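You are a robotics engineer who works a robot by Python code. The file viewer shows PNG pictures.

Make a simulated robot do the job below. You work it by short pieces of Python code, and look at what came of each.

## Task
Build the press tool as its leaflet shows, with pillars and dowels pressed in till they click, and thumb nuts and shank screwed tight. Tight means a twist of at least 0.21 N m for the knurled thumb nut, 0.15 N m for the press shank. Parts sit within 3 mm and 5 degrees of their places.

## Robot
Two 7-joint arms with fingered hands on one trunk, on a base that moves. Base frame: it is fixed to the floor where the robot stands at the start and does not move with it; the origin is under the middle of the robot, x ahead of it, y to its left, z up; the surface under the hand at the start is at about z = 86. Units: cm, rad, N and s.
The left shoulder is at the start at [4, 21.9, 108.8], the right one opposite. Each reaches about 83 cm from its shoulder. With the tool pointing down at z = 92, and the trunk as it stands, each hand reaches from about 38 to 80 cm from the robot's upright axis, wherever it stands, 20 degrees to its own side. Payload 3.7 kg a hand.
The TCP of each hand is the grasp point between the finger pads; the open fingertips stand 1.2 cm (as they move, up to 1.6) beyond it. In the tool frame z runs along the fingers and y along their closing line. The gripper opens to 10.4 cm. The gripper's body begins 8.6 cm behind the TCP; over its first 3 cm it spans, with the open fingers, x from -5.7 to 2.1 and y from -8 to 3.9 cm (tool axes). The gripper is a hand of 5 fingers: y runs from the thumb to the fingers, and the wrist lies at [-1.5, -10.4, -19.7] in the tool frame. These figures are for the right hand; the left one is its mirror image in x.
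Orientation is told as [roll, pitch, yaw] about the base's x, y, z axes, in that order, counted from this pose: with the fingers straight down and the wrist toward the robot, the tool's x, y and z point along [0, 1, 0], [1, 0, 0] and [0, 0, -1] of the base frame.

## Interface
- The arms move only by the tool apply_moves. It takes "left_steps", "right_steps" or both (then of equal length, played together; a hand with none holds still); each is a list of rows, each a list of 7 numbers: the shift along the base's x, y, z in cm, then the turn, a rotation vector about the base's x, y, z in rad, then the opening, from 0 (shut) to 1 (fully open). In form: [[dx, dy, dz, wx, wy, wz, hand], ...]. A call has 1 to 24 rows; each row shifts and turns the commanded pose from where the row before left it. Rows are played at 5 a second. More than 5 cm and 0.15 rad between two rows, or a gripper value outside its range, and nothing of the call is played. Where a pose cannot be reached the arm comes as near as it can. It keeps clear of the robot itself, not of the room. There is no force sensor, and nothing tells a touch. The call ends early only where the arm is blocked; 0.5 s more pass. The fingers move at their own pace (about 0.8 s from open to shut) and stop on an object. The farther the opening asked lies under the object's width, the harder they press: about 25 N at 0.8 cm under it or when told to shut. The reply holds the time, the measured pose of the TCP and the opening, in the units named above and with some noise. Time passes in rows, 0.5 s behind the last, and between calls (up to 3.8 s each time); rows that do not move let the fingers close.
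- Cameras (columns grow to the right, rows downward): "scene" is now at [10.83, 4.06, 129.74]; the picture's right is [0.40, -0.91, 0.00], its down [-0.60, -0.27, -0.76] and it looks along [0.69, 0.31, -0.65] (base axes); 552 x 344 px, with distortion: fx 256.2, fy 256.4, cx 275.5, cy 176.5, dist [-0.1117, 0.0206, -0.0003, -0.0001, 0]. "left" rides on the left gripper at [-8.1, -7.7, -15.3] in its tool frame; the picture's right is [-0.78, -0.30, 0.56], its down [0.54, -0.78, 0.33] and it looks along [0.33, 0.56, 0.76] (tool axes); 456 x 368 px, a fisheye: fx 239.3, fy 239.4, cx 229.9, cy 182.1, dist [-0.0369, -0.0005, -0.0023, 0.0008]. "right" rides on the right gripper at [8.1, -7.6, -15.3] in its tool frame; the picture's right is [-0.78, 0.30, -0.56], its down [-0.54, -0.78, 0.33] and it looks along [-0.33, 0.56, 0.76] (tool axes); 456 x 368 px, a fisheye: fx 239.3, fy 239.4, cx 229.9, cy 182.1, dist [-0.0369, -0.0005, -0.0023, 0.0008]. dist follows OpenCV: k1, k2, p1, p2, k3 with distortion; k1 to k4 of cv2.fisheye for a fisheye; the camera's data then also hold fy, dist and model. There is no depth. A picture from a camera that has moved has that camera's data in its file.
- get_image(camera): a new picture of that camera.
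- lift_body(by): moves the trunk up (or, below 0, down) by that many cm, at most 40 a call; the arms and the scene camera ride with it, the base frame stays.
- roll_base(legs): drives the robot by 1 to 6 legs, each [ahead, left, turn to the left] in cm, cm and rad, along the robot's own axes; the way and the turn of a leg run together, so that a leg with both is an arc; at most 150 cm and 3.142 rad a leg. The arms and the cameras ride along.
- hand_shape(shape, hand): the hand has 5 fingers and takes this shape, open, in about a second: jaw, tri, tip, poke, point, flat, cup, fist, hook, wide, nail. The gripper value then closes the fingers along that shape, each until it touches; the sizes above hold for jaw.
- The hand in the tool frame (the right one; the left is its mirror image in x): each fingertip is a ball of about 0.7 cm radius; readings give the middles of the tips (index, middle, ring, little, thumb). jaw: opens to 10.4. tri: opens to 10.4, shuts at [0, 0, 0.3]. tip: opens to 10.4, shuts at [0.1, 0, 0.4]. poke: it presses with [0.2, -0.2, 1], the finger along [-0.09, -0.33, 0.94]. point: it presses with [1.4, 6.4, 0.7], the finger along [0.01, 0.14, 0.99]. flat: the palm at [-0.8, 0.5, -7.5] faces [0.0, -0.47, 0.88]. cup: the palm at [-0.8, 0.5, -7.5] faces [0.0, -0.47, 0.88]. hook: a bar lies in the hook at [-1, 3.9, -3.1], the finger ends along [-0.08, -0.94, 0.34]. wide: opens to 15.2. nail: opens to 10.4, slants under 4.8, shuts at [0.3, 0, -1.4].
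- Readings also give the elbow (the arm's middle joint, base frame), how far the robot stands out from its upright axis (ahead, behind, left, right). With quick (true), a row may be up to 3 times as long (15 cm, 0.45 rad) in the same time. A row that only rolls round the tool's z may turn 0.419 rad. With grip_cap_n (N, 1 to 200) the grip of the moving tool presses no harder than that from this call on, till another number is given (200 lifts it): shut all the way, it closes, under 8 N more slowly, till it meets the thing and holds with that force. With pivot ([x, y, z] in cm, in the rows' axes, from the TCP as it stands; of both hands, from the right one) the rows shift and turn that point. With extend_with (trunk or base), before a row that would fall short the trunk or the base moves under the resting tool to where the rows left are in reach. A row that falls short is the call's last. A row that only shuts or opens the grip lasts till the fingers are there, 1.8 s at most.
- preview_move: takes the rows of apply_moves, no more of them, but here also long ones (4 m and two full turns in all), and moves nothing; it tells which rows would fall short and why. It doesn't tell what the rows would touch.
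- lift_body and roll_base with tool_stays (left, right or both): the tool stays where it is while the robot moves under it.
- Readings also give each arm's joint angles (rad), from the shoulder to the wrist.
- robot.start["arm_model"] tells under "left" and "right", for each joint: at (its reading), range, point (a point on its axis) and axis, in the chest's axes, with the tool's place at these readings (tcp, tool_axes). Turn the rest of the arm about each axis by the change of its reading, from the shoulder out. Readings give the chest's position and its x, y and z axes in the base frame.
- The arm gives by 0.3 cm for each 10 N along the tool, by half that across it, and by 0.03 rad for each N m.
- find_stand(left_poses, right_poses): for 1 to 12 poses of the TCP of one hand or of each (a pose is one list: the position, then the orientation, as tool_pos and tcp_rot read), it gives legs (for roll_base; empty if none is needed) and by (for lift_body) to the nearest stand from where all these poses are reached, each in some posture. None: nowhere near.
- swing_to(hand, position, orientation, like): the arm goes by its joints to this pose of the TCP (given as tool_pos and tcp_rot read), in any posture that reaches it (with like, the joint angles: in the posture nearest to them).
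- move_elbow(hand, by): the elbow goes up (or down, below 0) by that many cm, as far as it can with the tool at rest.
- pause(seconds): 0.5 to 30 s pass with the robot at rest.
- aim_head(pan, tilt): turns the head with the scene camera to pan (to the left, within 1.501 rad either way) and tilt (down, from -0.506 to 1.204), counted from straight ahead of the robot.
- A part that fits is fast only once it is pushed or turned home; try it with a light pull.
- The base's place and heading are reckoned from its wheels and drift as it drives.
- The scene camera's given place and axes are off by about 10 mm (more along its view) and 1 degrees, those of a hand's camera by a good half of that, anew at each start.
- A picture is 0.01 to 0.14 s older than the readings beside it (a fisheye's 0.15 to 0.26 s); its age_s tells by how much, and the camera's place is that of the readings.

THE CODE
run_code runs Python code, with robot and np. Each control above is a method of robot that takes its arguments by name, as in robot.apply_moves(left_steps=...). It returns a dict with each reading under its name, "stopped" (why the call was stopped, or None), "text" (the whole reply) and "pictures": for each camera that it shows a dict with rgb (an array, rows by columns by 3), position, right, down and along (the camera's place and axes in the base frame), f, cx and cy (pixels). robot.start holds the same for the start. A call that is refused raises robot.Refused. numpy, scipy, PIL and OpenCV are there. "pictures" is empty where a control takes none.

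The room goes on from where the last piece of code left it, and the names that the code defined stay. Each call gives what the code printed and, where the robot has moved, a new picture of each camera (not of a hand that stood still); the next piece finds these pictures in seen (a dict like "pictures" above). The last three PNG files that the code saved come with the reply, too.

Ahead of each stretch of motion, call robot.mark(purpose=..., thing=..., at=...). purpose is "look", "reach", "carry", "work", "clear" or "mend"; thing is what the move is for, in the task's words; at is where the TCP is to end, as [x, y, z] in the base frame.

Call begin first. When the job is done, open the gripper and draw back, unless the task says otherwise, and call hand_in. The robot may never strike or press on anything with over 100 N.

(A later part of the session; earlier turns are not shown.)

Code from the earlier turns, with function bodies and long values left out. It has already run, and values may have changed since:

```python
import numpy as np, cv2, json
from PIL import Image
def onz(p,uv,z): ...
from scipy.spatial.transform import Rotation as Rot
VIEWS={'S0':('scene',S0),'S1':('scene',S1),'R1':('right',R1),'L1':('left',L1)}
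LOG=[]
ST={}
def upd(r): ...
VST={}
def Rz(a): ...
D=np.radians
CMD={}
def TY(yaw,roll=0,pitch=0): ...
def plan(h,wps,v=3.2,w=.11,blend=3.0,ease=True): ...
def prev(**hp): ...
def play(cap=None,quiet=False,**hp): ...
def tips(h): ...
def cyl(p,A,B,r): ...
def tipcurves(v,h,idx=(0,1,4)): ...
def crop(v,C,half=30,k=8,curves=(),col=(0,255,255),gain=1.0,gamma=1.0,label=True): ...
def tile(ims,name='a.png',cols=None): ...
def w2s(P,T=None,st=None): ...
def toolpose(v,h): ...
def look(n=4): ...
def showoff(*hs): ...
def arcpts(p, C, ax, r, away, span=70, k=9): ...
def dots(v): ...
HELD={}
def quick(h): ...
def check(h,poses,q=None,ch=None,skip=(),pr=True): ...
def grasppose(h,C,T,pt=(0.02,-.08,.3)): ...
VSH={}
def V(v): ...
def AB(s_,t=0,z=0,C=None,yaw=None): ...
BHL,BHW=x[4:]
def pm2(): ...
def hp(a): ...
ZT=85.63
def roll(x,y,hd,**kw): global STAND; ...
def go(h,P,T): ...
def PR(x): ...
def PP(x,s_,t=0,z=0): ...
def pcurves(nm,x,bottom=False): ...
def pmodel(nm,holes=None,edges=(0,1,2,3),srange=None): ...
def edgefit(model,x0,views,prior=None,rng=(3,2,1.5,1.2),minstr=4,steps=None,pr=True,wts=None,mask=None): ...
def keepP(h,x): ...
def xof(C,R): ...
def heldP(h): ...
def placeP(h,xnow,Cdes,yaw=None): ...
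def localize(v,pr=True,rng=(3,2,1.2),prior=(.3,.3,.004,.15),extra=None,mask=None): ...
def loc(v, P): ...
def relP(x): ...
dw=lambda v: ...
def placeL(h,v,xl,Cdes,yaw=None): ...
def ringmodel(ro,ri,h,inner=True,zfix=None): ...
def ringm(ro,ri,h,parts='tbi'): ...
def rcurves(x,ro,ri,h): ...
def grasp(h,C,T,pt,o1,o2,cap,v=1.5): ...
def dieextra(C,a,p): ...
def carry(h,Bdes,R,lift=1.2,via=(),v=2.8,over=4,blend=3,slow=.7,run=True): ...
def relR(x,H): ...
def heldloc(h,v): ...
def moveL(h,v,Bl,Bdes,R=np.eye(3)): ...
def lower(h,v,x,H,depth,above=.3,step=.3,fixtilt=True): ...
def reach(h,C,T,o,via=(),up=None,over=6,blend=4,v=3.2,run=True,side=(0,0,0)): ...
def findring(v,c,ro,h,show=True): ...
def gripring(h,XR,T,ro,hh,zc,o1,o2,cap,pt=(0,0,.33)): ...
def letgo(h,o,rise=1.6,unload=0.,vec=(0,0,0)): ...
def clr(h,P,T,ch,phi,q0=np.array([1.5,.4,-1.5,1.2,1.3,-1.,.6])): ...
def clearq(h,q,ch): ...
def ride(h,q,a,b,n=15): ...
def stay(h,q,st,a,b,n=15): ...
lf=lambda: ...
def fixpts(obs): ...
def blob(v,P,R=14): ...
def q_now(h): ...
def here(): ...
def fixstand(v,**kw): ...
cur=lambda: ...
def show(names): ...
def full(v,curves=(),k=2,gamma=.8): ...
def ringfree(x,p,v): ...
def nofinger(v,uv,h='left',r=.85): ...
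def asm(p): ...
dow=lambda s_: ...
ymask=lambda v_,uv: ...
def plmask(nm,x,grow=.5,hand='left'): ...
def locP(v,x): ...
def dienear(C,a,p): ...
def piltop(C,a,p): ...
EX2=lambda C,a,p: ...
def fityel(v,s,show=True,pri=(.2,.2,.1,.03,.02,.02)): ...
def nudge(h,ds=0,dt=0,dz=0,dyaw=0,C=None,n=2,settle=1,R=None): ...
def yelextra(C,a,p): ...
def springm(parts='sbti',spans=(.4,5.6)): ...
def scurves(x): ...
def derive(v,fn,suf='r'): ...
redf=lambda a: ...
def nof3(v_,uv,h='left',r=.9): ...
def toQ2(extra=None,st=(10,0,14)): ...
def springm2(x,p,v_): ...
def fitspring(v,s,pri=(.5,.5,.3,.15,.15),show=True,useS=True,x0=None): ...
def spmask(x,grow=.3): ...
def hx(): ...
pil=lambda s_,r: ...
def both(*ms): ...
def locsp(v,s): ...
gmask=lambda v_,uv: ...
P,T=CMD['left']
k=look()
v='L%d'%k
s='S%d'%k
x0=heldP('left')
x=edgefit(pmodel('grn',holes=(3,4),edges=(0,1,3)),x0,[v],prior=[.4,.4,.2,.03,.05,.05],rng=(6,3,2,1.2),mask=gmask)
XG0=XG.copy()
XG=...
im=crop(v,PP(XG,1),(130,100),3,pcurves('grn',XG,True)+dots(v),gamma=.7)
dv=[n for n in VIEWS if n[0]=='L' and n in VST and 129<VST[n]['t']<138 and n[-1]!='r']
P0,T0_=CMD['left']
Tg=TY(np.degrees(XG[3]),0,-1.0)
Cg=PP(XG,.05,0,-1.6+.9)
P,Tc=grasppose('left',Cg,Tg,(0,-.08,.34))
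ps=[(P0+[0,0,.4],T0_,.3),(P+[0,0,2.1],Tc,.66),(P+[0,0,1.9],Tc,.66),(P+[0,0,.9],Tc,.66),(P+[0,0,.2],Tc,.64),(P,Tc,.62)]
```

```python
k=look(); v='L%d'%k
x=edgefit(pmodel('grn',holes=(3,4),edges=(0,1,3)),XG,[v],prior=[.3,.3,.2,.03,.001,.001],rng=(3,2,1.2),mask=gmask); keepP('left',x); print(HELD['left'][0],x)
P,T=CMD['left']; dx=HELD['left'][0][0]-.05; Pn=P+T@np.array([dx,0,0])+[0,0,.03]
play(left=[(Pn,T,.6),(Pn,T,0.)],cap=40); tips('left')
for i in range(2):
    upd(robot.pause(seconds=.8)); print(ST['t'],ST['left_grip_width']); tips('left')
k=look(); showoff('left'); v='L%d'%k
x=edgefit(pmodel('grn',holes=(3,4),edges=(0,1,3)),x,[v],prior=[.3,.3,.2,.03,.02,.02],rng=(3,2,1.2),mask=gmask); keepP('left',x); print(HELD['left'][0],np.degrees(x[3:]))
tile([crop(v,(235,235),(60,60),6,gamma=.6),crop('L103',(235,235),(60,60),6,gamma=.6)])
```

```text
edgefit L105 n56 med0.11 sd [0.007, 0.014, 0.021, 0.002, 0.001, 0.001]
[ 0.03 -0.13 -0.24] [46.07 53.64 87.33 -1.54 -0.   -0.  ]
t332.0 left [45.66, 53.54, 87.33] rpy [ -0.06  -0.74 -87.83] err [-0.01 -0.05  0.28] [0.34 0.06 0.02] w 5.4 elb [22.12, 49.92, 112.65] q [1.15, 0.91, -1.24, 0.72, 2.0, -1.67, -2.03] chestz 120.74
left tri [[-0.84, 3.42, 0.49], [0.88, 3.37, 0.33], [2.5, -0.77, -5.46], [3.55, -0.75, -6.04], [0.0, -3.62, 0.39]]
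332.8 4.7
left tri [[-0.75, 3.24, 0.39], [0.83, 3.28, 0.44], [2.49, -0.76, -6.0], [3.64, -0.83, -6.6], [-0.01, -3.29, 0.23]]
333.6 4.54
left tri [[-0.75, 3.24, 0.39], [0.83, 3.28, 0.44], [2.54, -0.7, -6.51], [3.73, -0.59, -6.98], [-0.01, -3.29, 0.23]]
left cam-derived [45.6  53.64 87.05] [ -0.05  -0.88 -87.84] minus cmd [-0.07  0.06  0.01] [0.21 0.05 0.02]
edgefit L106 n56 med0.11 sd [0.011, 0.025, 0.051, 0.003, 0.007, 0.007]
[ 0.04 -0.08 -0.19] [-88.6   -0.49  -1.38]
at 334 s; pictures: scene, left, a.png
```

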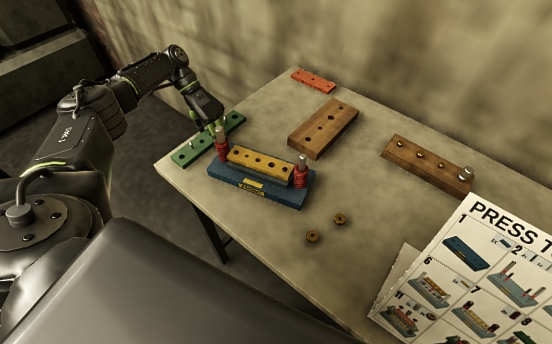

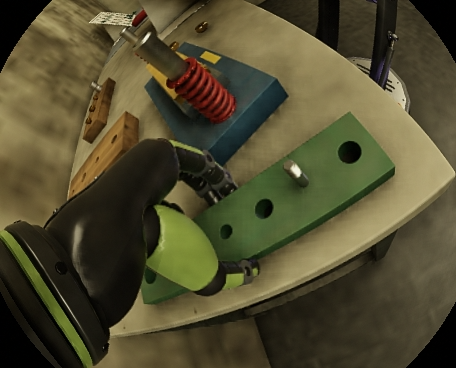

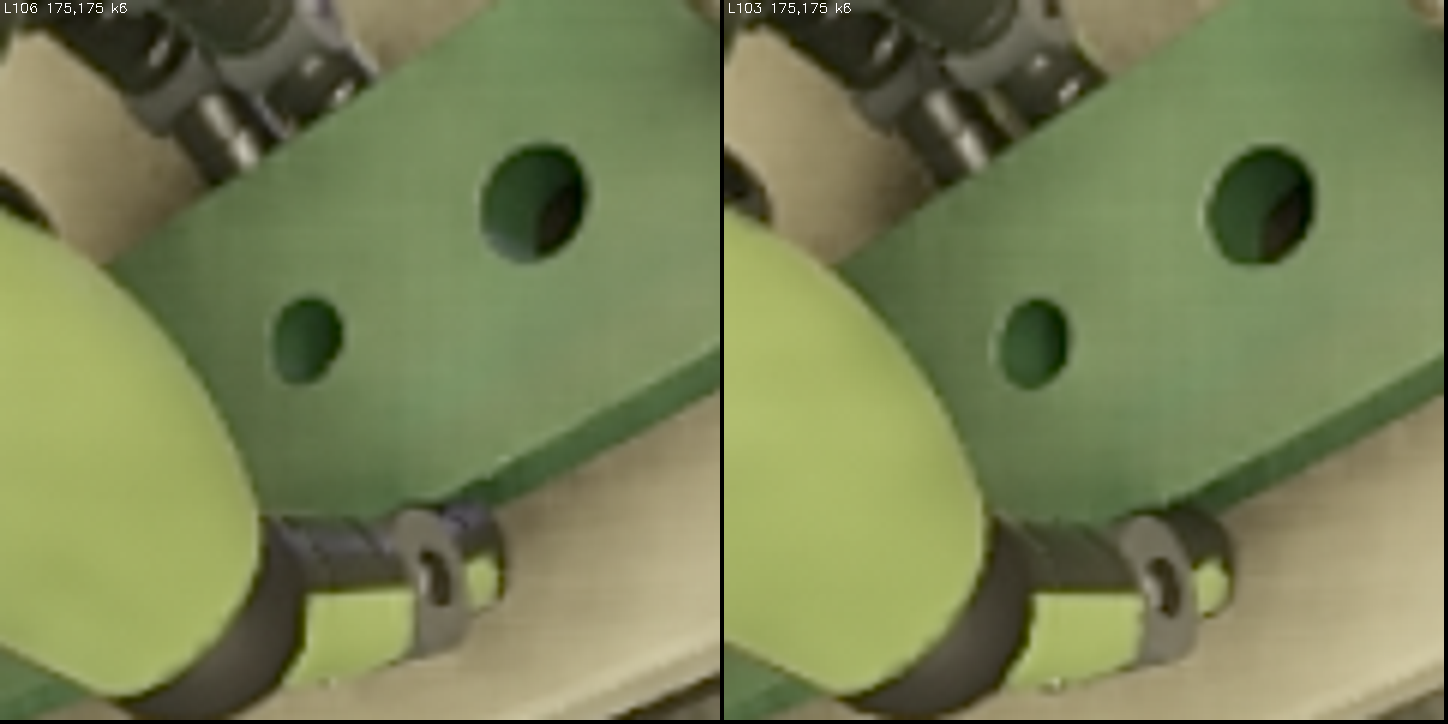

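```python
robot.mark(purpose='carry',thing='green punch holder plate onto the pillars',at=[45.5,32.9,96])
H0=HELD['left']; P,T=CMD['left']
play(left=[(P+[0,0,z],T,0.) for z in(0,.1,.25,.4,.55,.7,.7)]); tips('left'); k=look(); showoff('left'); v='L%d'%k; s='S%d'%k
x0=heldP('left')
x=edgefit(pmodel('grn',holes=(3,4),edges=(0,1,3)),x0,[v],prior=[.4,.4,.4,.03,.1,.1],rng=(6,3,2,1.2),mask=gmask); print(x,x[:3]-x0[:3],np.degrees(x[3:]-x0[3:]),np.degrees(x[3:]))
tile([crop(v,PP(x,3),(130,100),3,pcurves('grn',x,True)+dots(v),gamma=.7),crop(v,(235,235),(50,50),6,gamma=.6)])
```

```text
t335.1 left [45.54, 53.68, 87.28] rpy [ -0.17  -0.92 -87.89] err [-0.13  0.09 -0.47] [ 0.17  0.17 -0.04] w 4.48 elb [21.6, 49.76, 112.92] q [1.15, 0.92, -1.24, 0.74, 2.0, -1.67, -2.02] chestz 120.85
left tri [[-0.75, 3.24, 0.39], [0.83, 3.28, 0.44], [2.52, -0.36, -6.57], [3.69, -0.54, -7.1], [-0.01, -3.29, 0.23]]
left cam-derived [45.53 53.65 87.04] [ -0.08  -0.92 -88.02] minus cmd [-0.14  0.06 -0.7 ] [ 0.17  0.08 -0.17]
edgefit L107 n56 med0.12 sd [0.011, 0.025, 0.053, 0.003, 0.007, 0.007]
[46.11 53.54 87.15 -1.55 -0.01 -0.02] [ 0.01 -0.03 -0.09] [ 0.03 -0.08  0.05] [-88.75  -0.6   -1.38]
at 335 s; pictures: scene, a.png
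```

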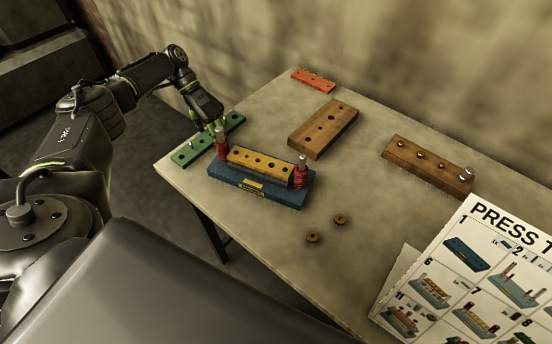

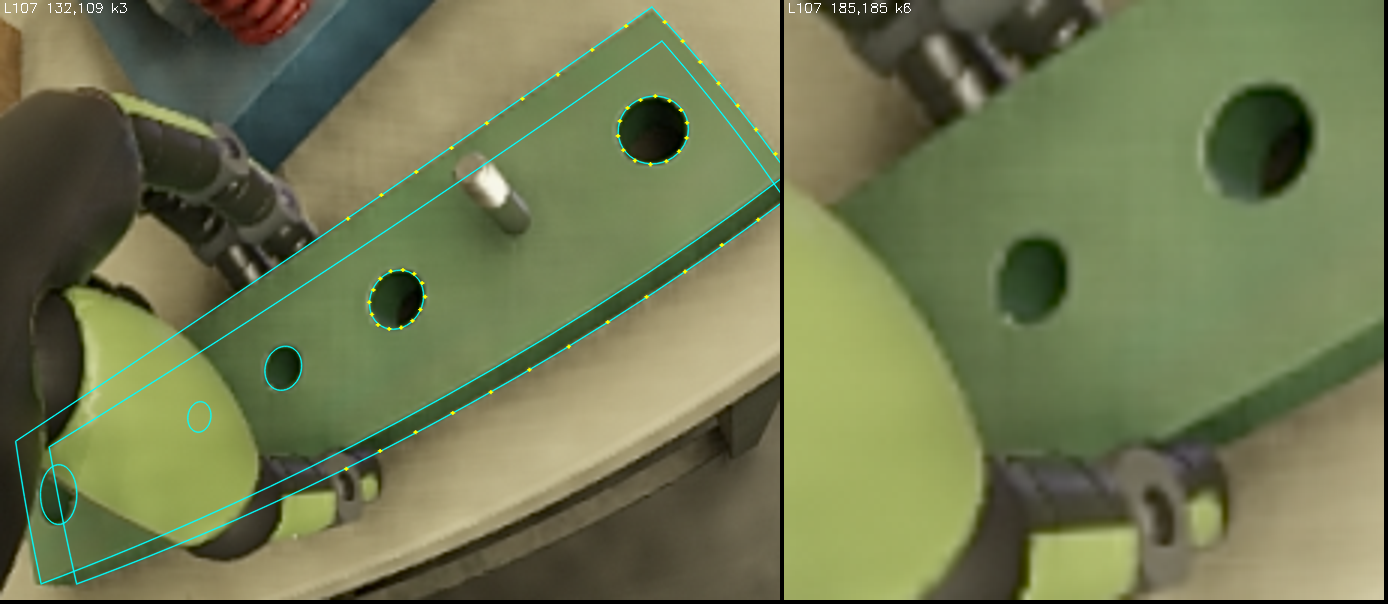

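```python
P,T=CMD['left']
play(left=[(P+[0,0,z],T,0.) for z in(.15,.3,.45,.6,.6)]); tips('left'); k=look(); showoff('left'); v='L%d'%k; s='S%d'%k
x0=heldP('left')
x=edgefit(pmodel('grn',holes=(3,4),edges=(0,1,3)),x0,[v],prior=[.4,.4,.4,.03,.1,.1],rng=(6,3,2,1.2),mask=gmask); print(x,x[:3]-x0[:3],np.degrees(x[3:]-x0[3:]),np.degrees(x[3:]))
tile([crop(v,PP(x,3),(130,100),3,pcurves('grn',x,True)+dots(v),gamma=.7),crop(v,(235,235),(50,50),6,gamma=.6)])
```

```text
t336.3 left [45.42, 53.71, 87.66] rpy [ -0.11  -1.03 -87.78] err [-0.25  0.12 -0.69] [0.06 0.11 0.07] w 4.39 elb [21.54, 49.83, 113.08] q [1.16, 0.92, -1.23, 0.75, 2.0, -1.67, -2.01] chestz 120.79
left tri [[-0.75, 3.24, 0.39], [0.83, 3.28, 0.44], [2.52, -0.36, -6.57], [3.69, -0.54, -7.1], [-0.01, -3.29, 0.23]]
left cam-derived [45.68 53.74 87.54] [ -0.05  -1.14 -87.85] minus cmd [ 0.01  0.15 -0.81] [-0.05  0.04  0.01]
edgefit L108 n56 med0.11 sd [0.014, 0.028, 0.061, 0.003, 0.008, 0.008]
[46.23 53.69 87.52 -1.53  0.01 -0.04] [-0.03  0.02 -0.22] [ 0.75  1.23 -0.49] [-87.86   0.75  -2.13]
at 336 s; pictures: scene, left, a.png
```

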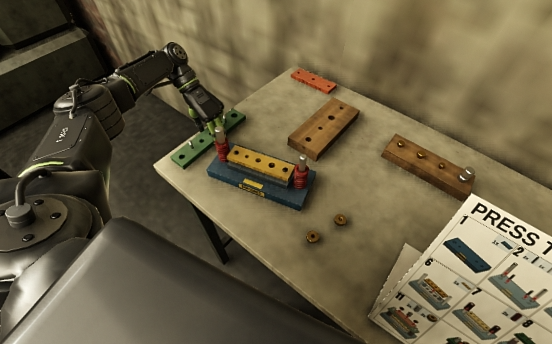

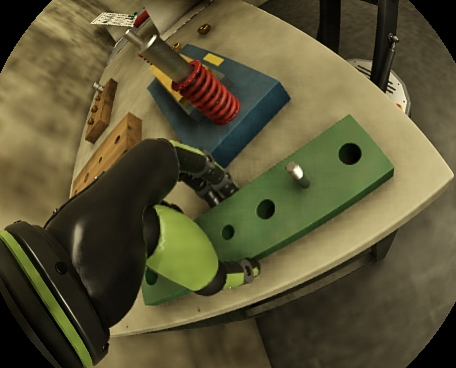

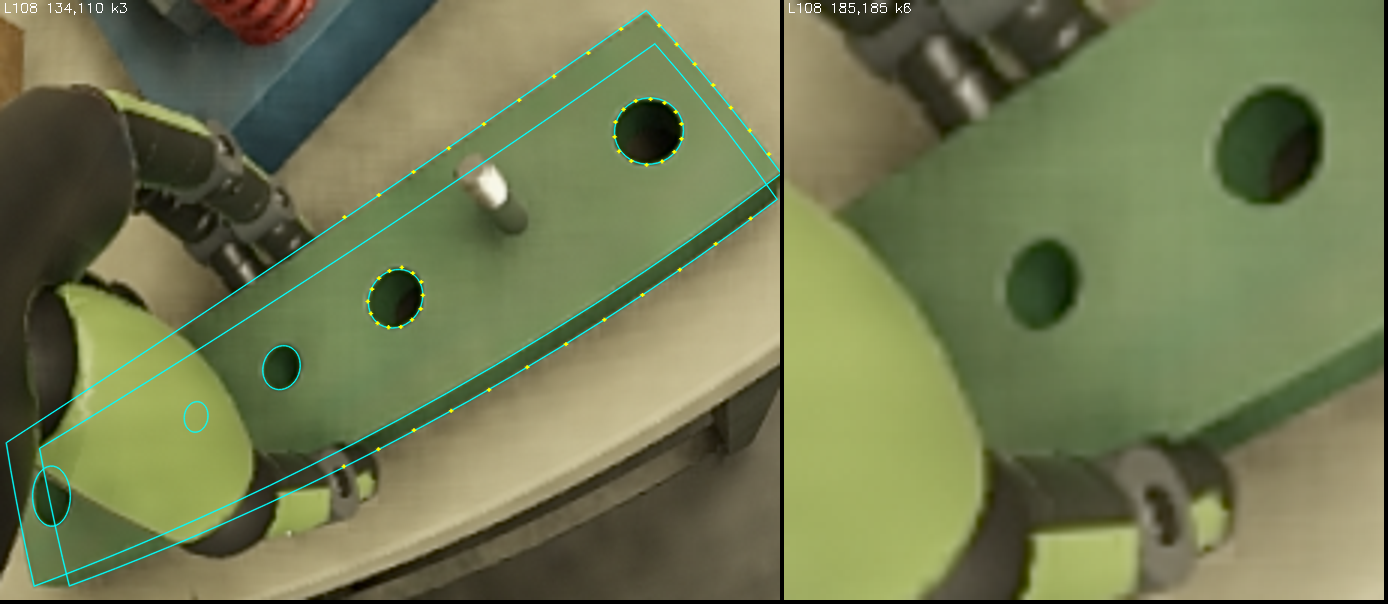

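```python
def inhandG(v):
    P,T=toolpose(v,'left'); x0=np.r_[P+T@HELD['left'][0],xof(P,T@HELD['left'][1])[3:]]
    xx=edgefit(pmodel('grn',holes=(3,4),edges=(0,1,3)),x0,[v],prior=(.4,.4,.4,.03,.1,.1),rng=(5,3,2,1.2),mask=gmask,pr=False)
    print(v,'t',VST[v]['t'],'w',VST[v]['left_grip_width'],'in hand',T.T@(xx[:3]-P),np.degrees(xx[3:]-x0[3:]),'top z %.2f'%xx[2]); return xx
for vv in('L106','L107','L108'): inhandG(vv)
for i in range(2):
    upd(robot.pause(seconds=1.5)); k=look(); v='L%d'%k; x=inhandG(v); tips('left'); showoff('left')
tile([crop(vv,(235,235),(50,50),6,gamma=.6) for vv in('L108',v)])
```

```text
L106 t 333.6 w 4.54 in hand [ 0.05 -0.07 -0.18] [-0.08 -0.15 -0.1 ] top z 87.23
L107 t 335.1 w 4.48 in hand [ 0.05 -0.04 -0.09] [ 0.   -0.13  0.02] top z 87.14
L108 t 336.3 w 4.39 in hand [ 0.01 -0.11  0.02] [ 0.75  1.26 -0.54] top z 87.52
L109 t 337.8 w 4.33 in hand [ 0.02 -0.07  0.14] [ 0.19  0.6  -0.09] top z 87.39
left tri [[-0.86, 3.21, 0.39], [0.83, 3.28, 0.44], [2.52, -0.36, -6.57], [3.69, -0.54, -7.1], [-0.01, -3.29, 0.23]]
left cam-derived [45.69 53.74 87.53] [ -0.05  -1.16 -87.86] minus cmd [ 0.02  0.15 -0.81] [-0.07  0.04 -0.01]
L110 t 339.3 w 4.25 in hand [ 0.02 -0.07  0.14] [ 0.19  0.6  -0.09] top z 87.39
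left tri [[-0.95, 3.16, 0.35], [0.87, 3.19, 0.48], [2.52, -0.36, -6.57], [3.69, -0.54, -7.1], [0.11, -3.29, 0.3]]
left cam-derived [45.69 53.74 87.53] [ -0.06  -1.16 -87.85] minus cmd [ 0.02  0.15 -0.82] [-0.07  0.04  0.  ]
at 339 s; pictures: scene, a.png
```

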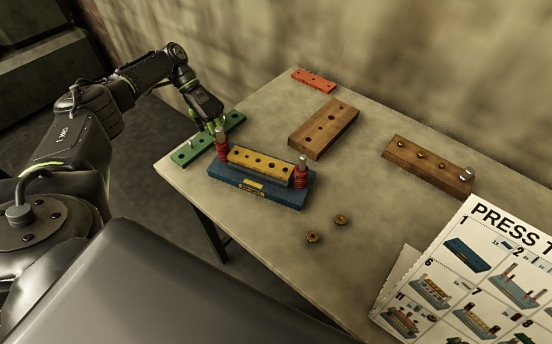

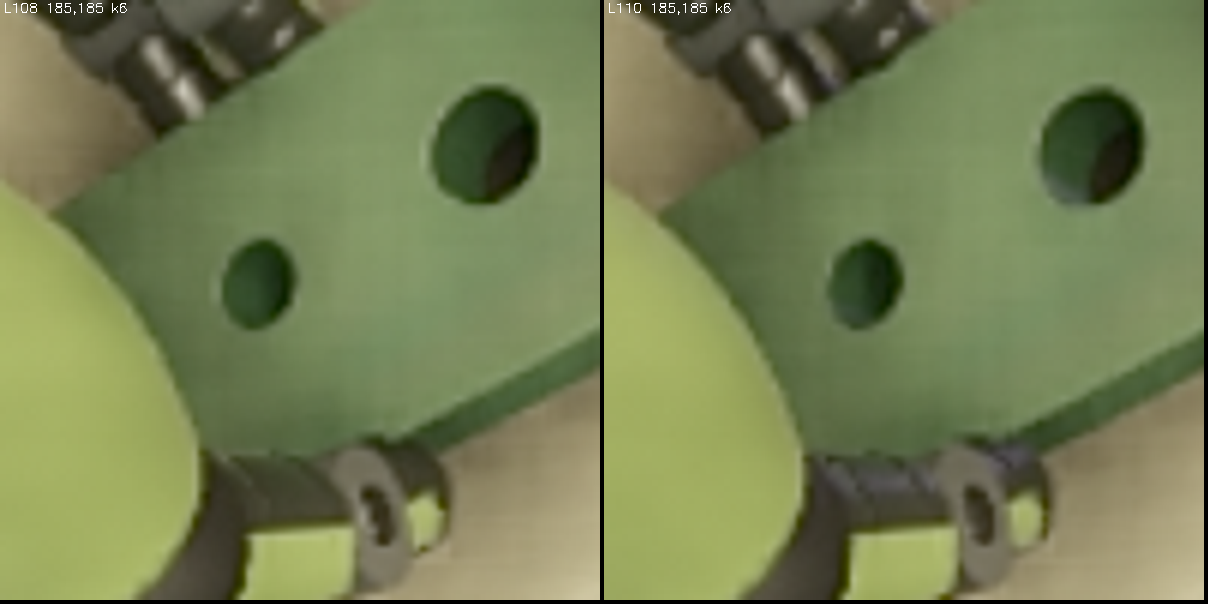

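```python
A=lambda n:np.asarray(VIEWS[n][1]['rgb'],float)
for a,b in(('L109','L110'),('L108','L109'),('L107','L108'),('L82','L83')): print(a,b,np.abs(A(a)-A(b)).mean(),np.abs(A(a)-A(b)).max())
def shift(a,b,box):
    x0,y0,x1,y1=box; g=lambda n:A(n)[y0:y1,x0:x1].mean(2).astype(np.float32)
    w=np.eye(2,3,dtype=np.float32); 
    try: cv2.findTransformECC(g(a),g(b),w,cv2.MOTION_TRANSLATION,(3,100,1e-6),None,1)
    except Exception as e: return 'x'
    return w[:,2].round(2)
boxes={'holeR':(335,138,365,168),'holeM':(252,195,280,223),'holeS':(218,222,240,243),'spring':(190,60,245,130),'corner':(425,160,455,200),'thumb':(235,262,262,285)}
for a,b in(('L106','L107'),('L107','L108'),('L108','L109'),('L109','L110'),('L106','L110')): print(a,b,{n:shift(a,b,bx) for n,bx in boxes.items()})
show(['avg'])
```

```text
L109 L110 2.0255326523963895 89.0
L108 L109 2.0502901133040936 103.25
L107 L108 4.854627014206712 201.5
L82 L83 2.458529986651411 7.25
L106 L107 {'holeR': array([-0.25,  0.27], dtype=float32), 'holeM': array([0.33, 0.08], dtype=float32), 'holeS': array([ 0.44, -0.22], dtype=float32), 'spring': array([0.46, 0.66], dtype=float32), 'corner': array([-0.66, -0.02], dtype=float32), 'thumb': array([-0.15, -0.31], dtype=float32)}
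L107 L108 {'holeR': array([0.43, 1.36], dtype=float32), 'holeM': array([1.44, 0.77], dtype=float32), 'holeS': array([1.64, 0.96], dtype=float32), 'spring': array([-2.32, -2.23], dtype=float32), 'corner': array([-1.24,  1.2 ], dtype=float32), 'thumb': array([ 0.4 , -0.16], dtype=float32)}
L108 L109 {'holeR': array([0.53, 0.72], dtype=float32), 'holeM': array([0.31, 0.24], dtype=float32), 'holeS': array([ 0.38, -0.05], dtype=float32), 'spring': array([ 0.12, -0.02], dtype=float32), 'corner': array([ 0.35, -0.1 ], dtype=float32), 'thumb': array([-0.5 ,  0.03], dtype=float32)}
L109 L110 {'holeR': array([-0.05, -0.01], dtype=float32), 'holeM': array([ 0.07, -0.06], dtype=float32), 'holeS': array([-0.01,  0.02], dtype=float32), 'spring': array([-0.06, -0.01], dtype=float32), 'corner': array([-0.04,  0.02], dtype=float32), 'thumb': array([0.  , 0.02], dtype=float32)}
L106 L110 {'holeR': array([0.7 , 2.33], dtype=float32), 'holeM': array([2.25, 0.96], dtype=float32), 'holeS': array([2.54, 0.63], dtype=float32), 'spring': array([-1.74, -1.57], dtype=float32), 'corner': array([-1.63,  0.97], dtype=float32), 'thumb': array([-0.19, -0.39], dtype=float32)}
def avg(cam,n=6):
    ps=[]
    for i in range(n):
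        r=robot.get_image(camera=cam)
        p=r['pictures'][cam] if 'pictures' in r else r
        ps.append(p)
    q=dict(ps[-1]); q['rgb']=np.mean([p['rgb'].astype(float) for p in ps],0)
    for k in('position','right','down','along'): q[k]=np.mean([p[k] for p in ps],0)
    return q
at 339 s; pictures: none, as the robot has not moved
```

```python
P,T=CMD['left']; vprev=v
play(left=[(P+[0,0,z],T,0.) for z in(.2,.5,.8,.8,.8)]); tips('left'); k=look(); showoff('left'); v='L%d'%k; x=inhandG(v)
print({n:shift(vprev,v,bx) for n,bx in boxes.items()})
tile([crop(vv,(235,235),(50,50),6,gamma=.6) for vv in(vprev,v)])
```

```text
t341.5 left [45.61, 53.68, 89.14] rpy [  0.    -1.15 -87.89] err [-0.06  0.09 -0.01] [-0.05 -0.01 -0.04] w 4.25 elb [21.34, 50.02, 114.01] q [1.17, 0.94, -1.23, 0.78, 2.0, -1.68, -1.99] chestz 121.05
left tri [[-0.95, 3.16, 0.35], [0.87, 3.19, 0.48], [2.52, -0.36, -6.57], [3.69, -0.54, -7.1], [0.11, -3.29, 0.3]]
left cam-derived [45.72 53.74 88.94] [  0.13  -1.15 -87.86] minus cmd [ 0.05  0.15 -0.21] [-0.05 -0.14 -0.01]
L111 t 341.5 w 4.25 in hand [ 0.04 -0.07  0.2 ] [ -0.89   4.36 -18.76] top z 88.73
{'holeR': array([1.86, 5.68], dtype=float32), 'holeM': array([1.38, 1.93], dtype=float32), 'holeS': array([0.49, 0.56], dtype=float32), 'spring': array([-2.34,  1.05], dtype=float32), 'corner': array([-4.02,  7.02], dtype=float32), 'thumb': array([-0.81,  0.29], dtype=float32)}
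at 341 s; pictures: scene, left, a.png
```

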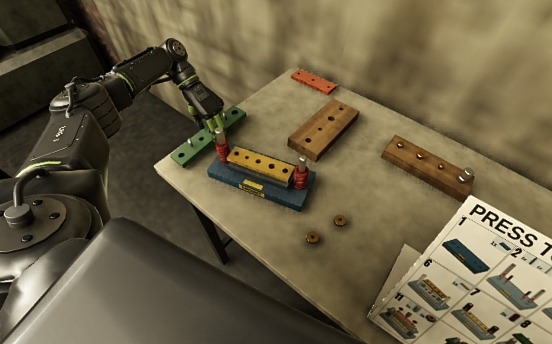

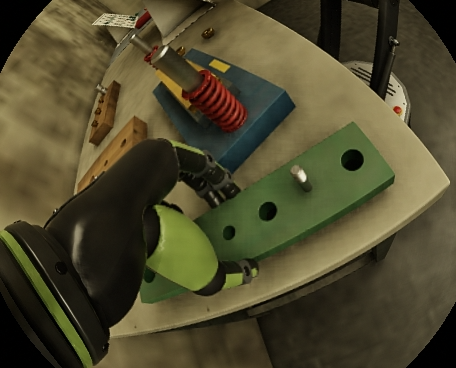

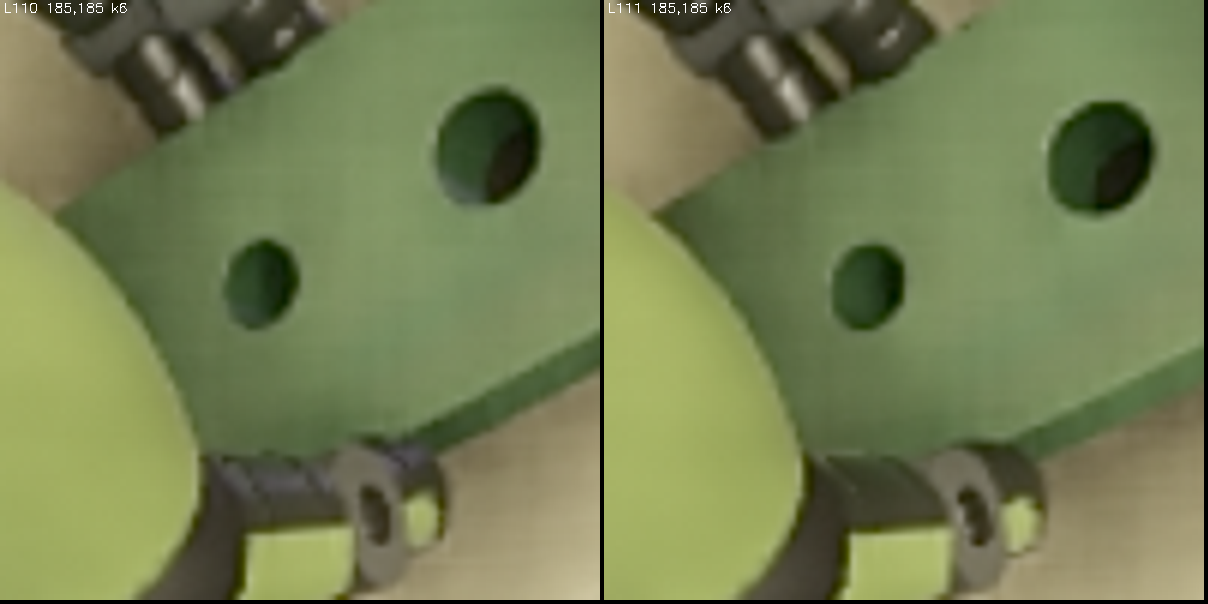

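```python
s='S%d'%k
x0=x.copy(); x0[5]=D(-1)
gm2=lambda v_,uv: ((uv[:,0]>250)|((np.hypot(uv[:,0]-229,uv[:,1]-233)<10))) if v_[0]=='L' else (uv[:,0]<200)|(uv[:,0]>228)
x=edgefit(pmodel('grn',holes=(0,2,3,4),edges=(0,1,2,3)),x0,[v,s],prior=(.4,.4,.4,.03,.1,.05),rng=(4,3,2,1.2),mask=gm2); print(x[:3],np.degrees(x[3:]))
print('corner heights',[round(PP(x,a*12.5,b*2.77,-1.6)[2]-ZT,2) for a in(-1,1) for b in(-1,1)])
tile([crop(v,PP(x,2),(135,100),4,pcurves('grn',x,True)+dots(v),gamma=.7),crop(s,x[:3],(45,35),8,pcurves('grn',x,True),gamma=.7)],cols=1)
```

```text
edgefit L111 n69 med0.20 S111 n71 med0.29 sd [0.007, 0.009, 0.014, 0.001, 0.002, 0.007]
[46.28 53.67 88.69] [-89.17   2.98  -1.14]
corner heights [np.float64(2.06), np.float64(2.17), np.float64(0.76), np.float64(0.87)]
at 341 s; pictures: a.png
```

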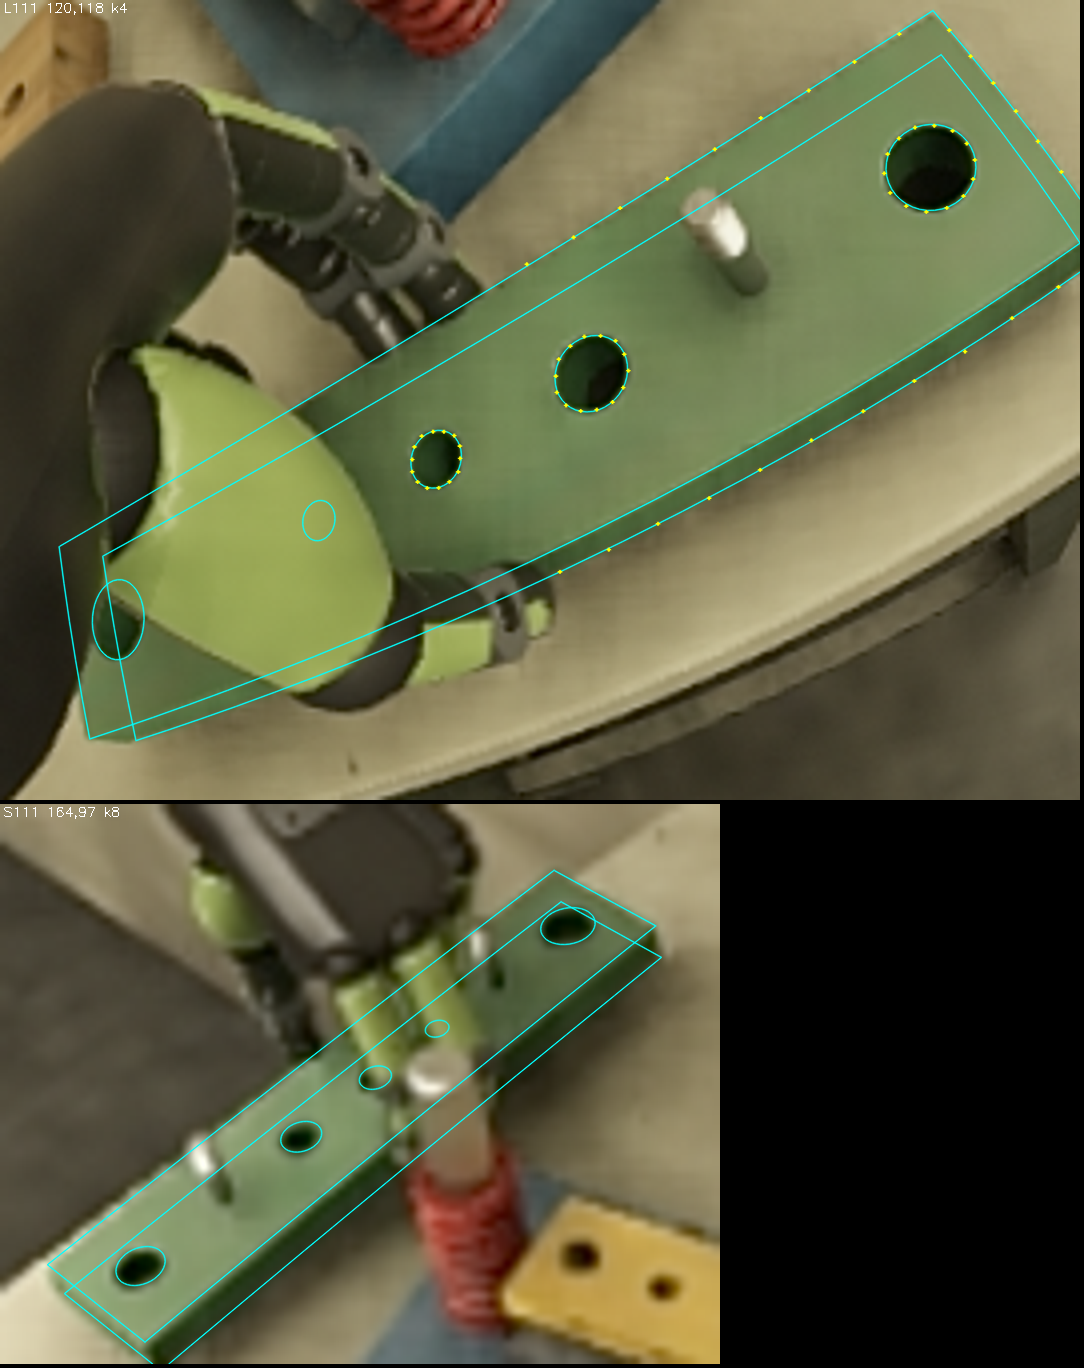

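```python
keepP('left',x); vprev=v
def inhandG(v,s=None):
    P,T=toolpose(v,'left'); x0=np.r_[P+T@HELD['left'][0],xof(P,T@HELD['left'][1])[3:]]
    xx=edgefit(pmodel('grn',holes=(2,3,4),edges=(0,1,3)),x0,[v],prior=(.3,.3,.3,.03,.1,.02),rng=(4,3,2,1.2),mask=gm2,pr=False)
    print(v,'t',VST[v]['t'],'w',VST[v]['left_grip_width'],'in hand',T.T@(xx[:3]-P),'d ang',np.degrees(xx[3:]-x0[3:]),'ang',np.degrees(xx[3:]),'top z %.2f'%xx[2]); return xx
inhandG(v)
for i in range(2):
    upd(robot.pause(seconds=1.2)); k=look(); v='L%d'%k; x=inhandG(v); tips('left'); print({n:shift(vprev,v,bx) for n,bx in boxes.items()}); vprev=v
```

```text
L111 t 341.5 w 4.25 in hand [ 0.04 -0.09  0.26] d ang [-0.11 -0.19 -0.33] ang [-89.28   2.79  -1.47] top z 88.68
L112 t 342.7 w 0.38 in hand [-0.12 -0.45 -0.31] d ang [ 1.34  5.83 -1.06] ang [-87.81   8.75  -2.05] top z 89.28
left tri [[-0.9, 1.25, 0.4], [0.84, 1.13, 0.41], [2.58, -0.7, -5.5], [3.64, -0.77, -6.19], [0.03, -0.87, 0.43]]
{'holeR': array([4.15, 7.98], dtype=float32), 'holeM': 'x', 'holeS': array([-0.17, -3.93], dtype=float32), 'spring': array([2.96, 1.13], dtype=float32), 'corner': array([2.2 , 1.49], dtype=float32), 'thumb': array([16.64,  0.42], dtype=float32)}
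L113 t 343.9 w 0.0 in hand [ 0.04 -0.39  0.4 ] d ang [ 1.73  2.72 -1.78] ang [-87.41   5.59  -2.77] top z 88.54
left tri [[-0.99, 0.74, 0.44], [0.89, -0.12, 0.09], [2.42, -0.69, -6.22], [3.67, -0.78, -6.86], [-0.17, 0.52, -0.03]]
{'holeR': array([-0.74,  0.7 ], dtype=float32), 'holeM': array([-0.73,  0.67], dtype=float32), 'holeS': 'x', 'spring': array([-0.64,  0.37], dtype=float32), 'corner': array([-0.4 ,  0.92], dtype=float32), 'thumb': array([-1.57,  0.96], dtype=float32)}
at 344 s; pictures: scene, left
```

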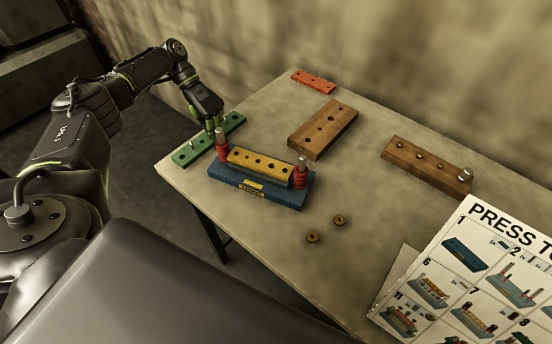

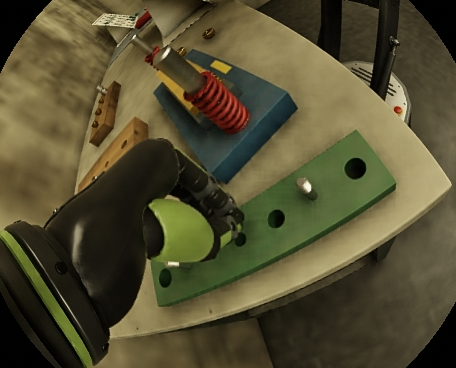

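```python
XG=edgefit(pmodel('grn',holes=(0,3,4),edges=(0,1,3)),np.r_[46.29,53.65,87.3,D(-88.4),0,0],[v],prior=[.7,.7,.15,.05,.001,.001],rng=(7,5,3,2,1.2),mask=lambda v_,uv:(uv[:,0]>255)|(uv[:,1]>270)); print(XG,np.degrees(XG[3]))
def gridc(vv,xp,ys,zs):
    P,T=toolpose(vv,'left'); P=loc(vv,P) if vv in VSH else P; out=[]
    for y in ys: out.append((P+np.array([[xp,y,z] for z in np.linspace(zs[0],zs[-1],9)])@T.T,(0,255,255) if y!=ys[0] else (255,0,255)))
    for z in zs: out.append((P+np.array([[xp,y,z] for y in np.linspace(ys[0],ys[-1],9)])@T.T,(0,255,255) if z!=0 else (255,255,0)))
    return out
ims=[]
for vv in('L105','L110'):
    ims.append(crop(vv,(212,180),(40,36),8,gridc(vv,-1.65,[3,4,5,6],[-6,-4,-2,0]),gamma=.5))
    ims.append(crop(vv,(228,272),(40,36),8,gridc(vv,-.85,[-3,-4,-5],[-6,-4,-2,0]),gamma=.5))
tile(ims,cols=2)
Image.fromarray(full(v,pcurves('grn',XG,True))).save('b.png')
```

```text
edgefit L113 n74 med0.20 sd [0.008, 0.008, 0.019, 0.001, 0.001, 0.001]
[46.41 53.7  87.18 -1.55 -0.   -0.  ] -88.77117121146465
at 344 s; pictures: a.png, b.png
```

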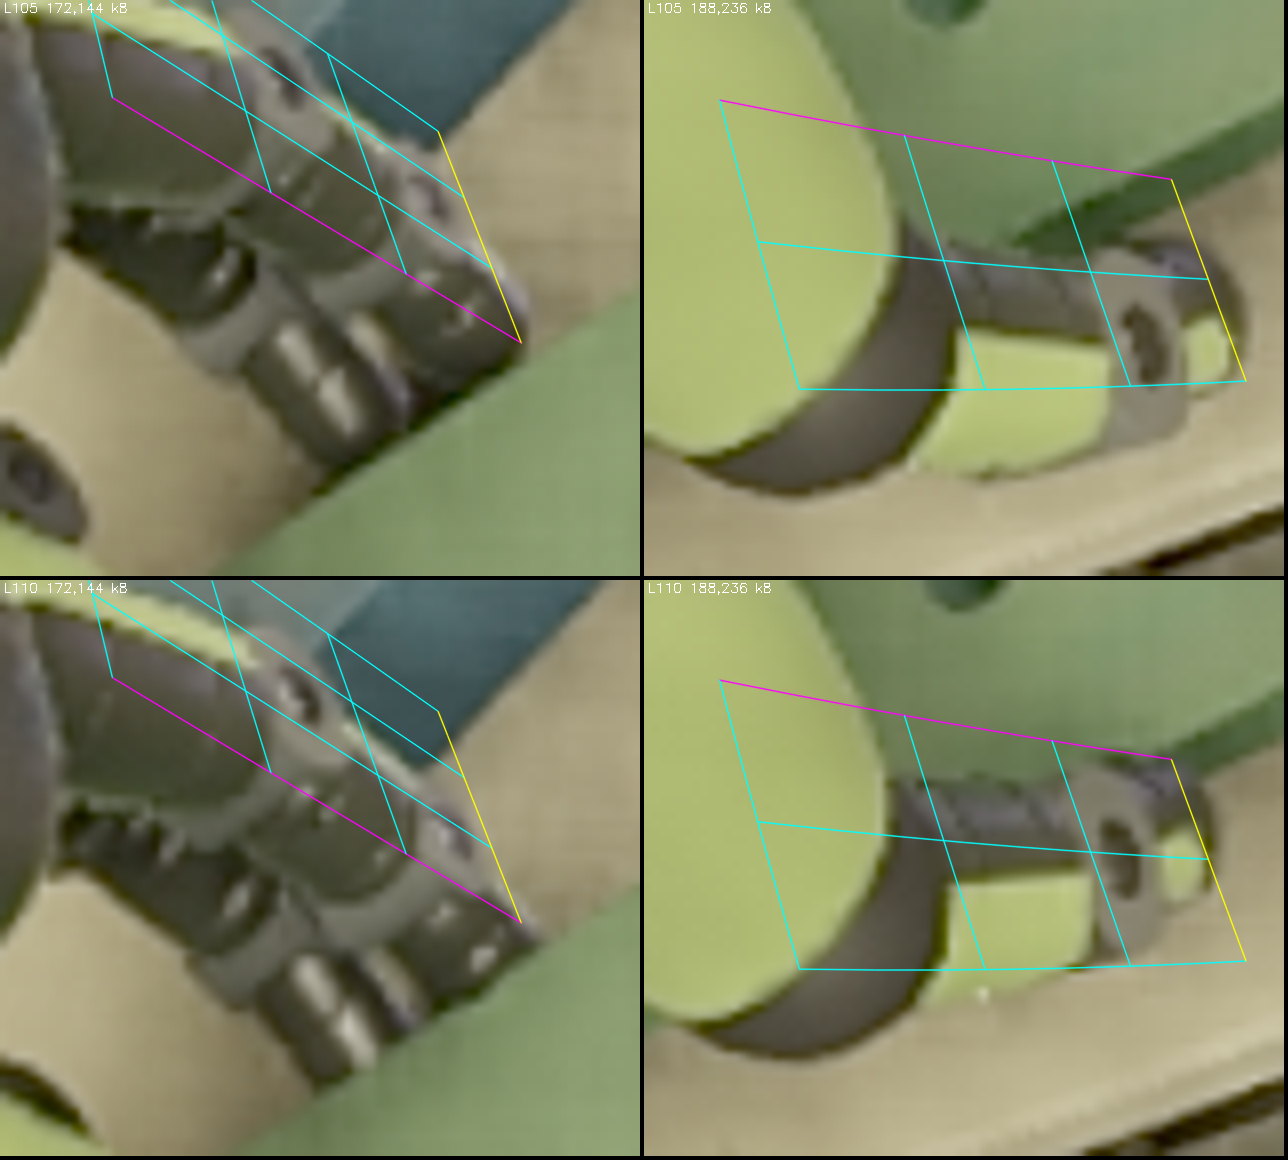

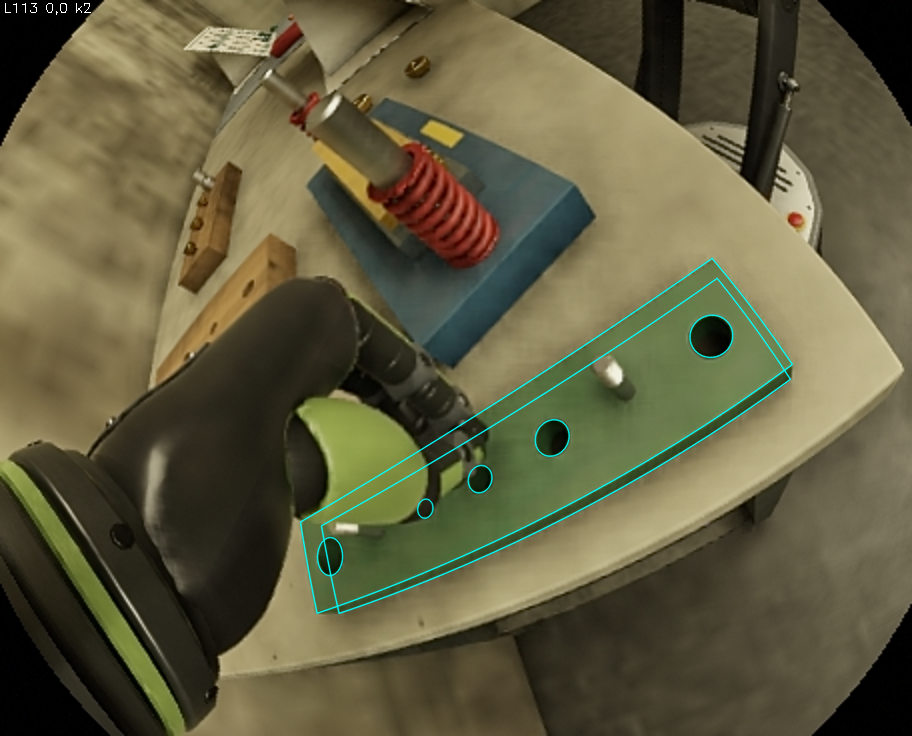

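```python
s='S113'
def boxm(x,p,v_):
    xx=np.r_[x[:4],0,0]; hl,hw=x[4],x[5]; th=x[2]-ZT; s_=np.linspace(-.9,.9,14)*hl; t=np.linspace(-.8,.8,7)*hw; out=[]
    for ss,tt,ns,nt in ((s_,hw,0,1),(s_,-hw,0,-1),(-hl,t,-1,0),(hl,t,1,0)):
        out.append(PP(xx,ss,tt,-.05))
    return out
p=V('L98'); cs=onz(p,np.array([[299,77],[260,106],[336,196],[381,158]]),88.7); print(cs)
c=cs.mean(0); d=cs[0]+cs[1]-cs[2]-cs[3]; yaw=np.arctan2(d[1],d[0])-np.pi/2
XRK=edgefit(boxm,np.r_[c,yaw,np.linalg.norm(d)/4,np.linalg.norm(cs[0]-cs[1])/2],['L98','L86','L94','L72','S113'],prior=[1,1,.3,.05,1,1],rng=(4,2,1.5)); print(XRK,np.degrees(XRK[3]))
xr_=np.r_[XRK[:4],0,0]; RKC=np.array([PP(xr_,a*XRK[4],b*XRK[5]) for a,b in((1,1),(1,-1),(-1,-1),(-1,1))]); print(RKC)
print('base',BHL,BHW,[AB(a*BHL,b*BHW)[:2] for a,b in((-1,1),(1,1))])
rk=lambda p:boxm(XRK,p,'')
tile([crop(vv,XRK[:3],(80,80),3,rk,gamma=.8) for vv in('L98','L86')]+[crop('S113',XRK[:3],(60,60),4,rk,gamma=.8)])
p=V('L113'); print('left edge',onz(p,np.array([[445,189],[380,245],[300,296],[215,326],[130,338]]),ZT))
p=V('L98'); Image.fromarray(full('L99',[np.c_[np.linspace(30,95,20),np.full(20,58),np.full(20,ZT)]])).save('b.png')
```

```text
[[82.58 25.   88.7 ]
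 [82.84 34.89 88.7 ]
 [59.19 33.81 88.7 ]
 [59.49 25.08 88.7 ]]
edgefit L98 n42 med0.14 L86 n42 med0.27 L94 n41 med0.20 L72 n42 med0.53 S113 n42 med0.10 sd [0.034, 0.008, 0.033, 0.001, 0.02, 0.009]
[71.25 29.92 88.87 -1.56 11.93  5.01] -89.55148032790716
[[59.37 24.82 88.87]
 [59.29 34.84 88.87]
 [83.14 35.02 88.87]
 [83.22 25.01 88.87]]
base 13.016602807977032 5.532947178813435 [array([47.19, 46.95]), array([54.5 , 21.97])]
left edge [[30.05 58.71 85.63]
 [37.02 59.26 85.63]
 [44.21 59.97 85.63]
 [53.02 60.15 85.63]
 [68.64 59.83 85.63]]
at 344 s; pictures: a.png, b.png
```

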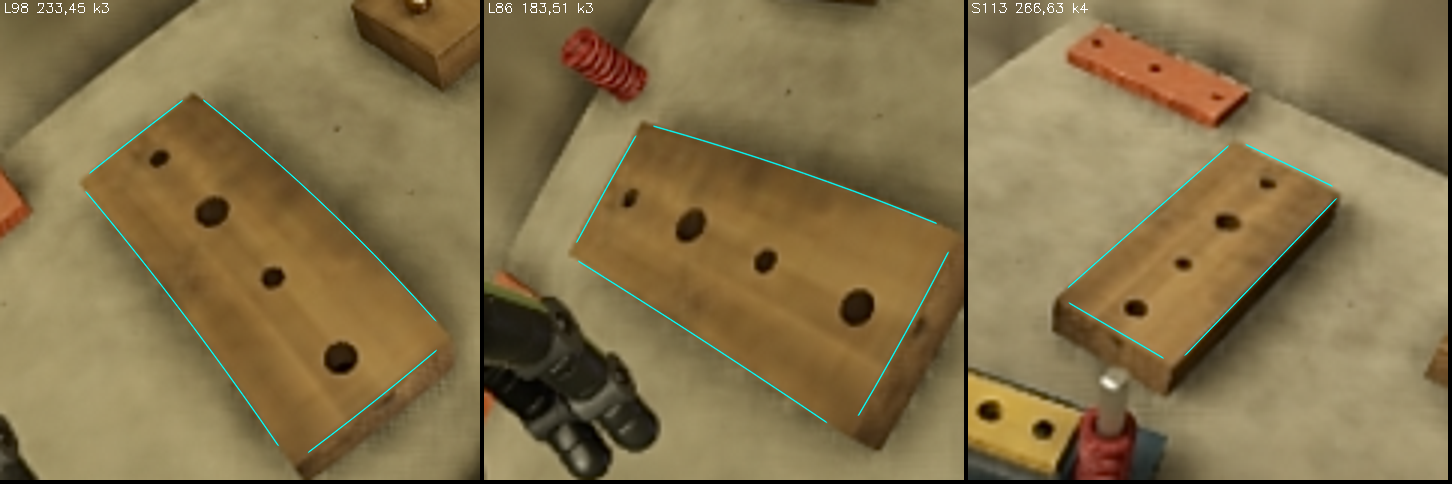

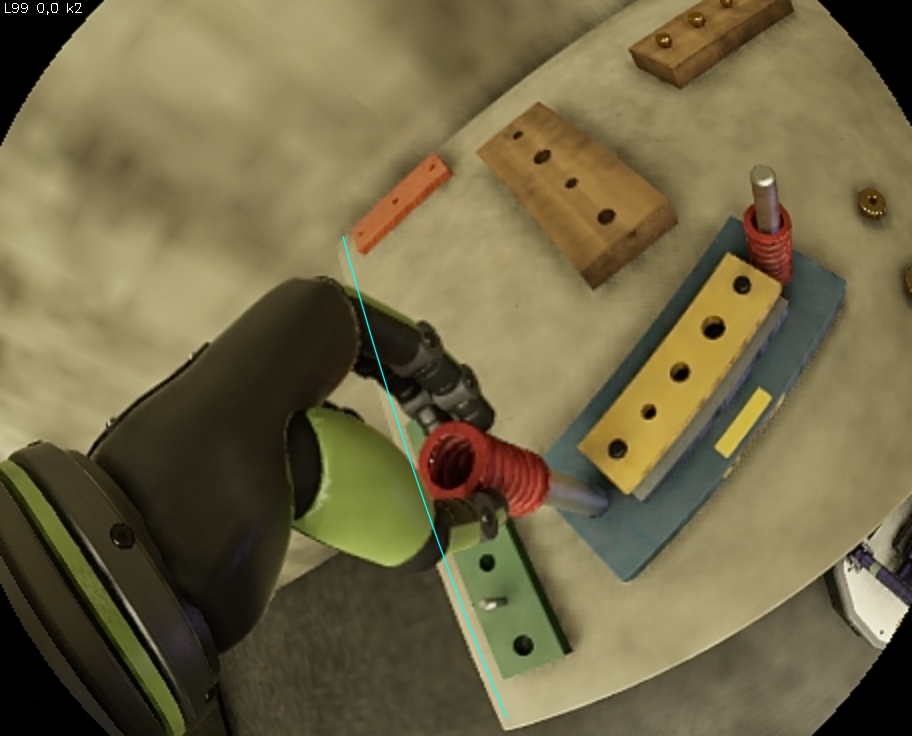

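```python
def studm(x,p,v_):
    c=PP(XG,x[0],x[1]); return cyl(p,c+[0,0,.3],c+[0,0,x[2]-.5],x[3])[2:]+[arcpts(p,c+[0,0,x[2]-.05],np.array([0,0,1.]),x[3],(lambda d:d/np.linalg.norm(d))((c-p['position'])*[1,1,0]),70,9)]
XG[2]=87.23
xs=edgefit(studm,[6.6,0,3.,.38],[v],prior=[.1,.1,1,.1],rng=(5,3,1.5)); print('stud',xs)
tile([crop(v,PP(XG,6.6,0,1.5),(22,22),10,lambda p:cyl(p,PP(XG,xs[0],xs[1]),PP(XG,xs[0],xs[1],xs[2]),xs[3])+dots(v),gamma=.7)])
showoff('left')
def gpose(Pv,psi,tau):
    R=Rz(D(psi))@Rot.from_rotvec([-D(tau),0,0]).as_matrix(); return np.array(Pv)+R@[0,-12.5,1.6],R
PV0=PP(XG,-12.5,0,-1.6); PSI0=np.degrees(XG[3]); print(PV0,PSI0)
def tooln(Pv,psi,tau,s_=7.5,z=.25):
    C,R=gpose(Pv,psi,tau); return C+R@[0.08,-s_,-z],R@TY(0)
PV1=np.array([68.9,54.2,ZT]); PV2=np.array([68.9,53.2,ZT])
wp=[tooln(PV0,PSI0,0),tooln(PV0,PSI0,3),tooln(PV1,PSI0,10)]+[tooln(PV1,a,12) for a in(-70,-50,-30,-12)]+[tooln(PV2,1,12.5),tooln(PV2,1,10.2),tooln(PV2,1,10.2,0,2.2)]
ps=plan('left',[w2s(*w) for w in wp],blend=1); Q=check('left',ps); prev(left=ps)
for q,p_ in list(zip(Q,ps))[::3]: print(p_[0],q)
```

```text
edgefit L113 n24 med0.42 sd [0.022, 0.096, 0.183, 0.013]
stud [6.62 0.01 2.98 0.3 ]
left cam-derived [45.8  53.47 88.95] [  0.03  -0.99 -87.83] minus cmd [ 0.13 -0.12 -0.2 ] [ 0.1  -0.03  0.03]
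[58.91 53.97 85.62] -88.77117121146465
left 25 rows; clear: leaf 32.7(cam,20), table 4.2(hand,24), pilL 4.0(hand,3) | margin 0.12 j6 | end q [ 1.21  0.62 -1.35  0.9   1.51 -0.74  0.02] phi 83 elb [ 29.  44. 112.] miss 0.0
left 25 rows: left hand would fall short: row 7 (row 7: the arm is stretched; short by 1.3 cm and 0.017 rad; another posture of the arm reaches the last pose; with extend_with the robot looks for a place from which the rows are in reach)
[44.69 53.58 88.85] [ 1.15  0.96 -1.22  0.8   2.01 -1.67 -1.99]
[39.96 53.58 88.36] [ 1.08  1.09 -1.23  0.99  2.02 -1.66 -1.92]
[49.   53.3  90.49] [ 1.34  0.6  -1.3   0.22  1.87 -1.89 -2.06]
[50.67 47.22 91.1 ] [ 1.2   0.82 -1.2   0.8   1.99 -1.6  -1.44]
[54.   41.88 91.11] [ 1.14  0.89 -1.19  1.12  1.97 -1.27 -0.98]
[58.9  37.91 91.11] [ 1.16  0.85 -1.25  1.24  1.81 -1.   -0.52]
[64.8  35.66 91.12] [ 1.23  0.74 -1.34  1.22  1.56 -0.83 -0.01]
[68.94 36.55 89.41] [ 1.25  0.63 -1.41  1.08  1.37 -0.76  0.27]
[68.81 41.22 87.25] [ 1.21  0.62 -1.35  0.9   1.51 -0.74  0.02]
at 344 s; pictures: scene, a.png
```

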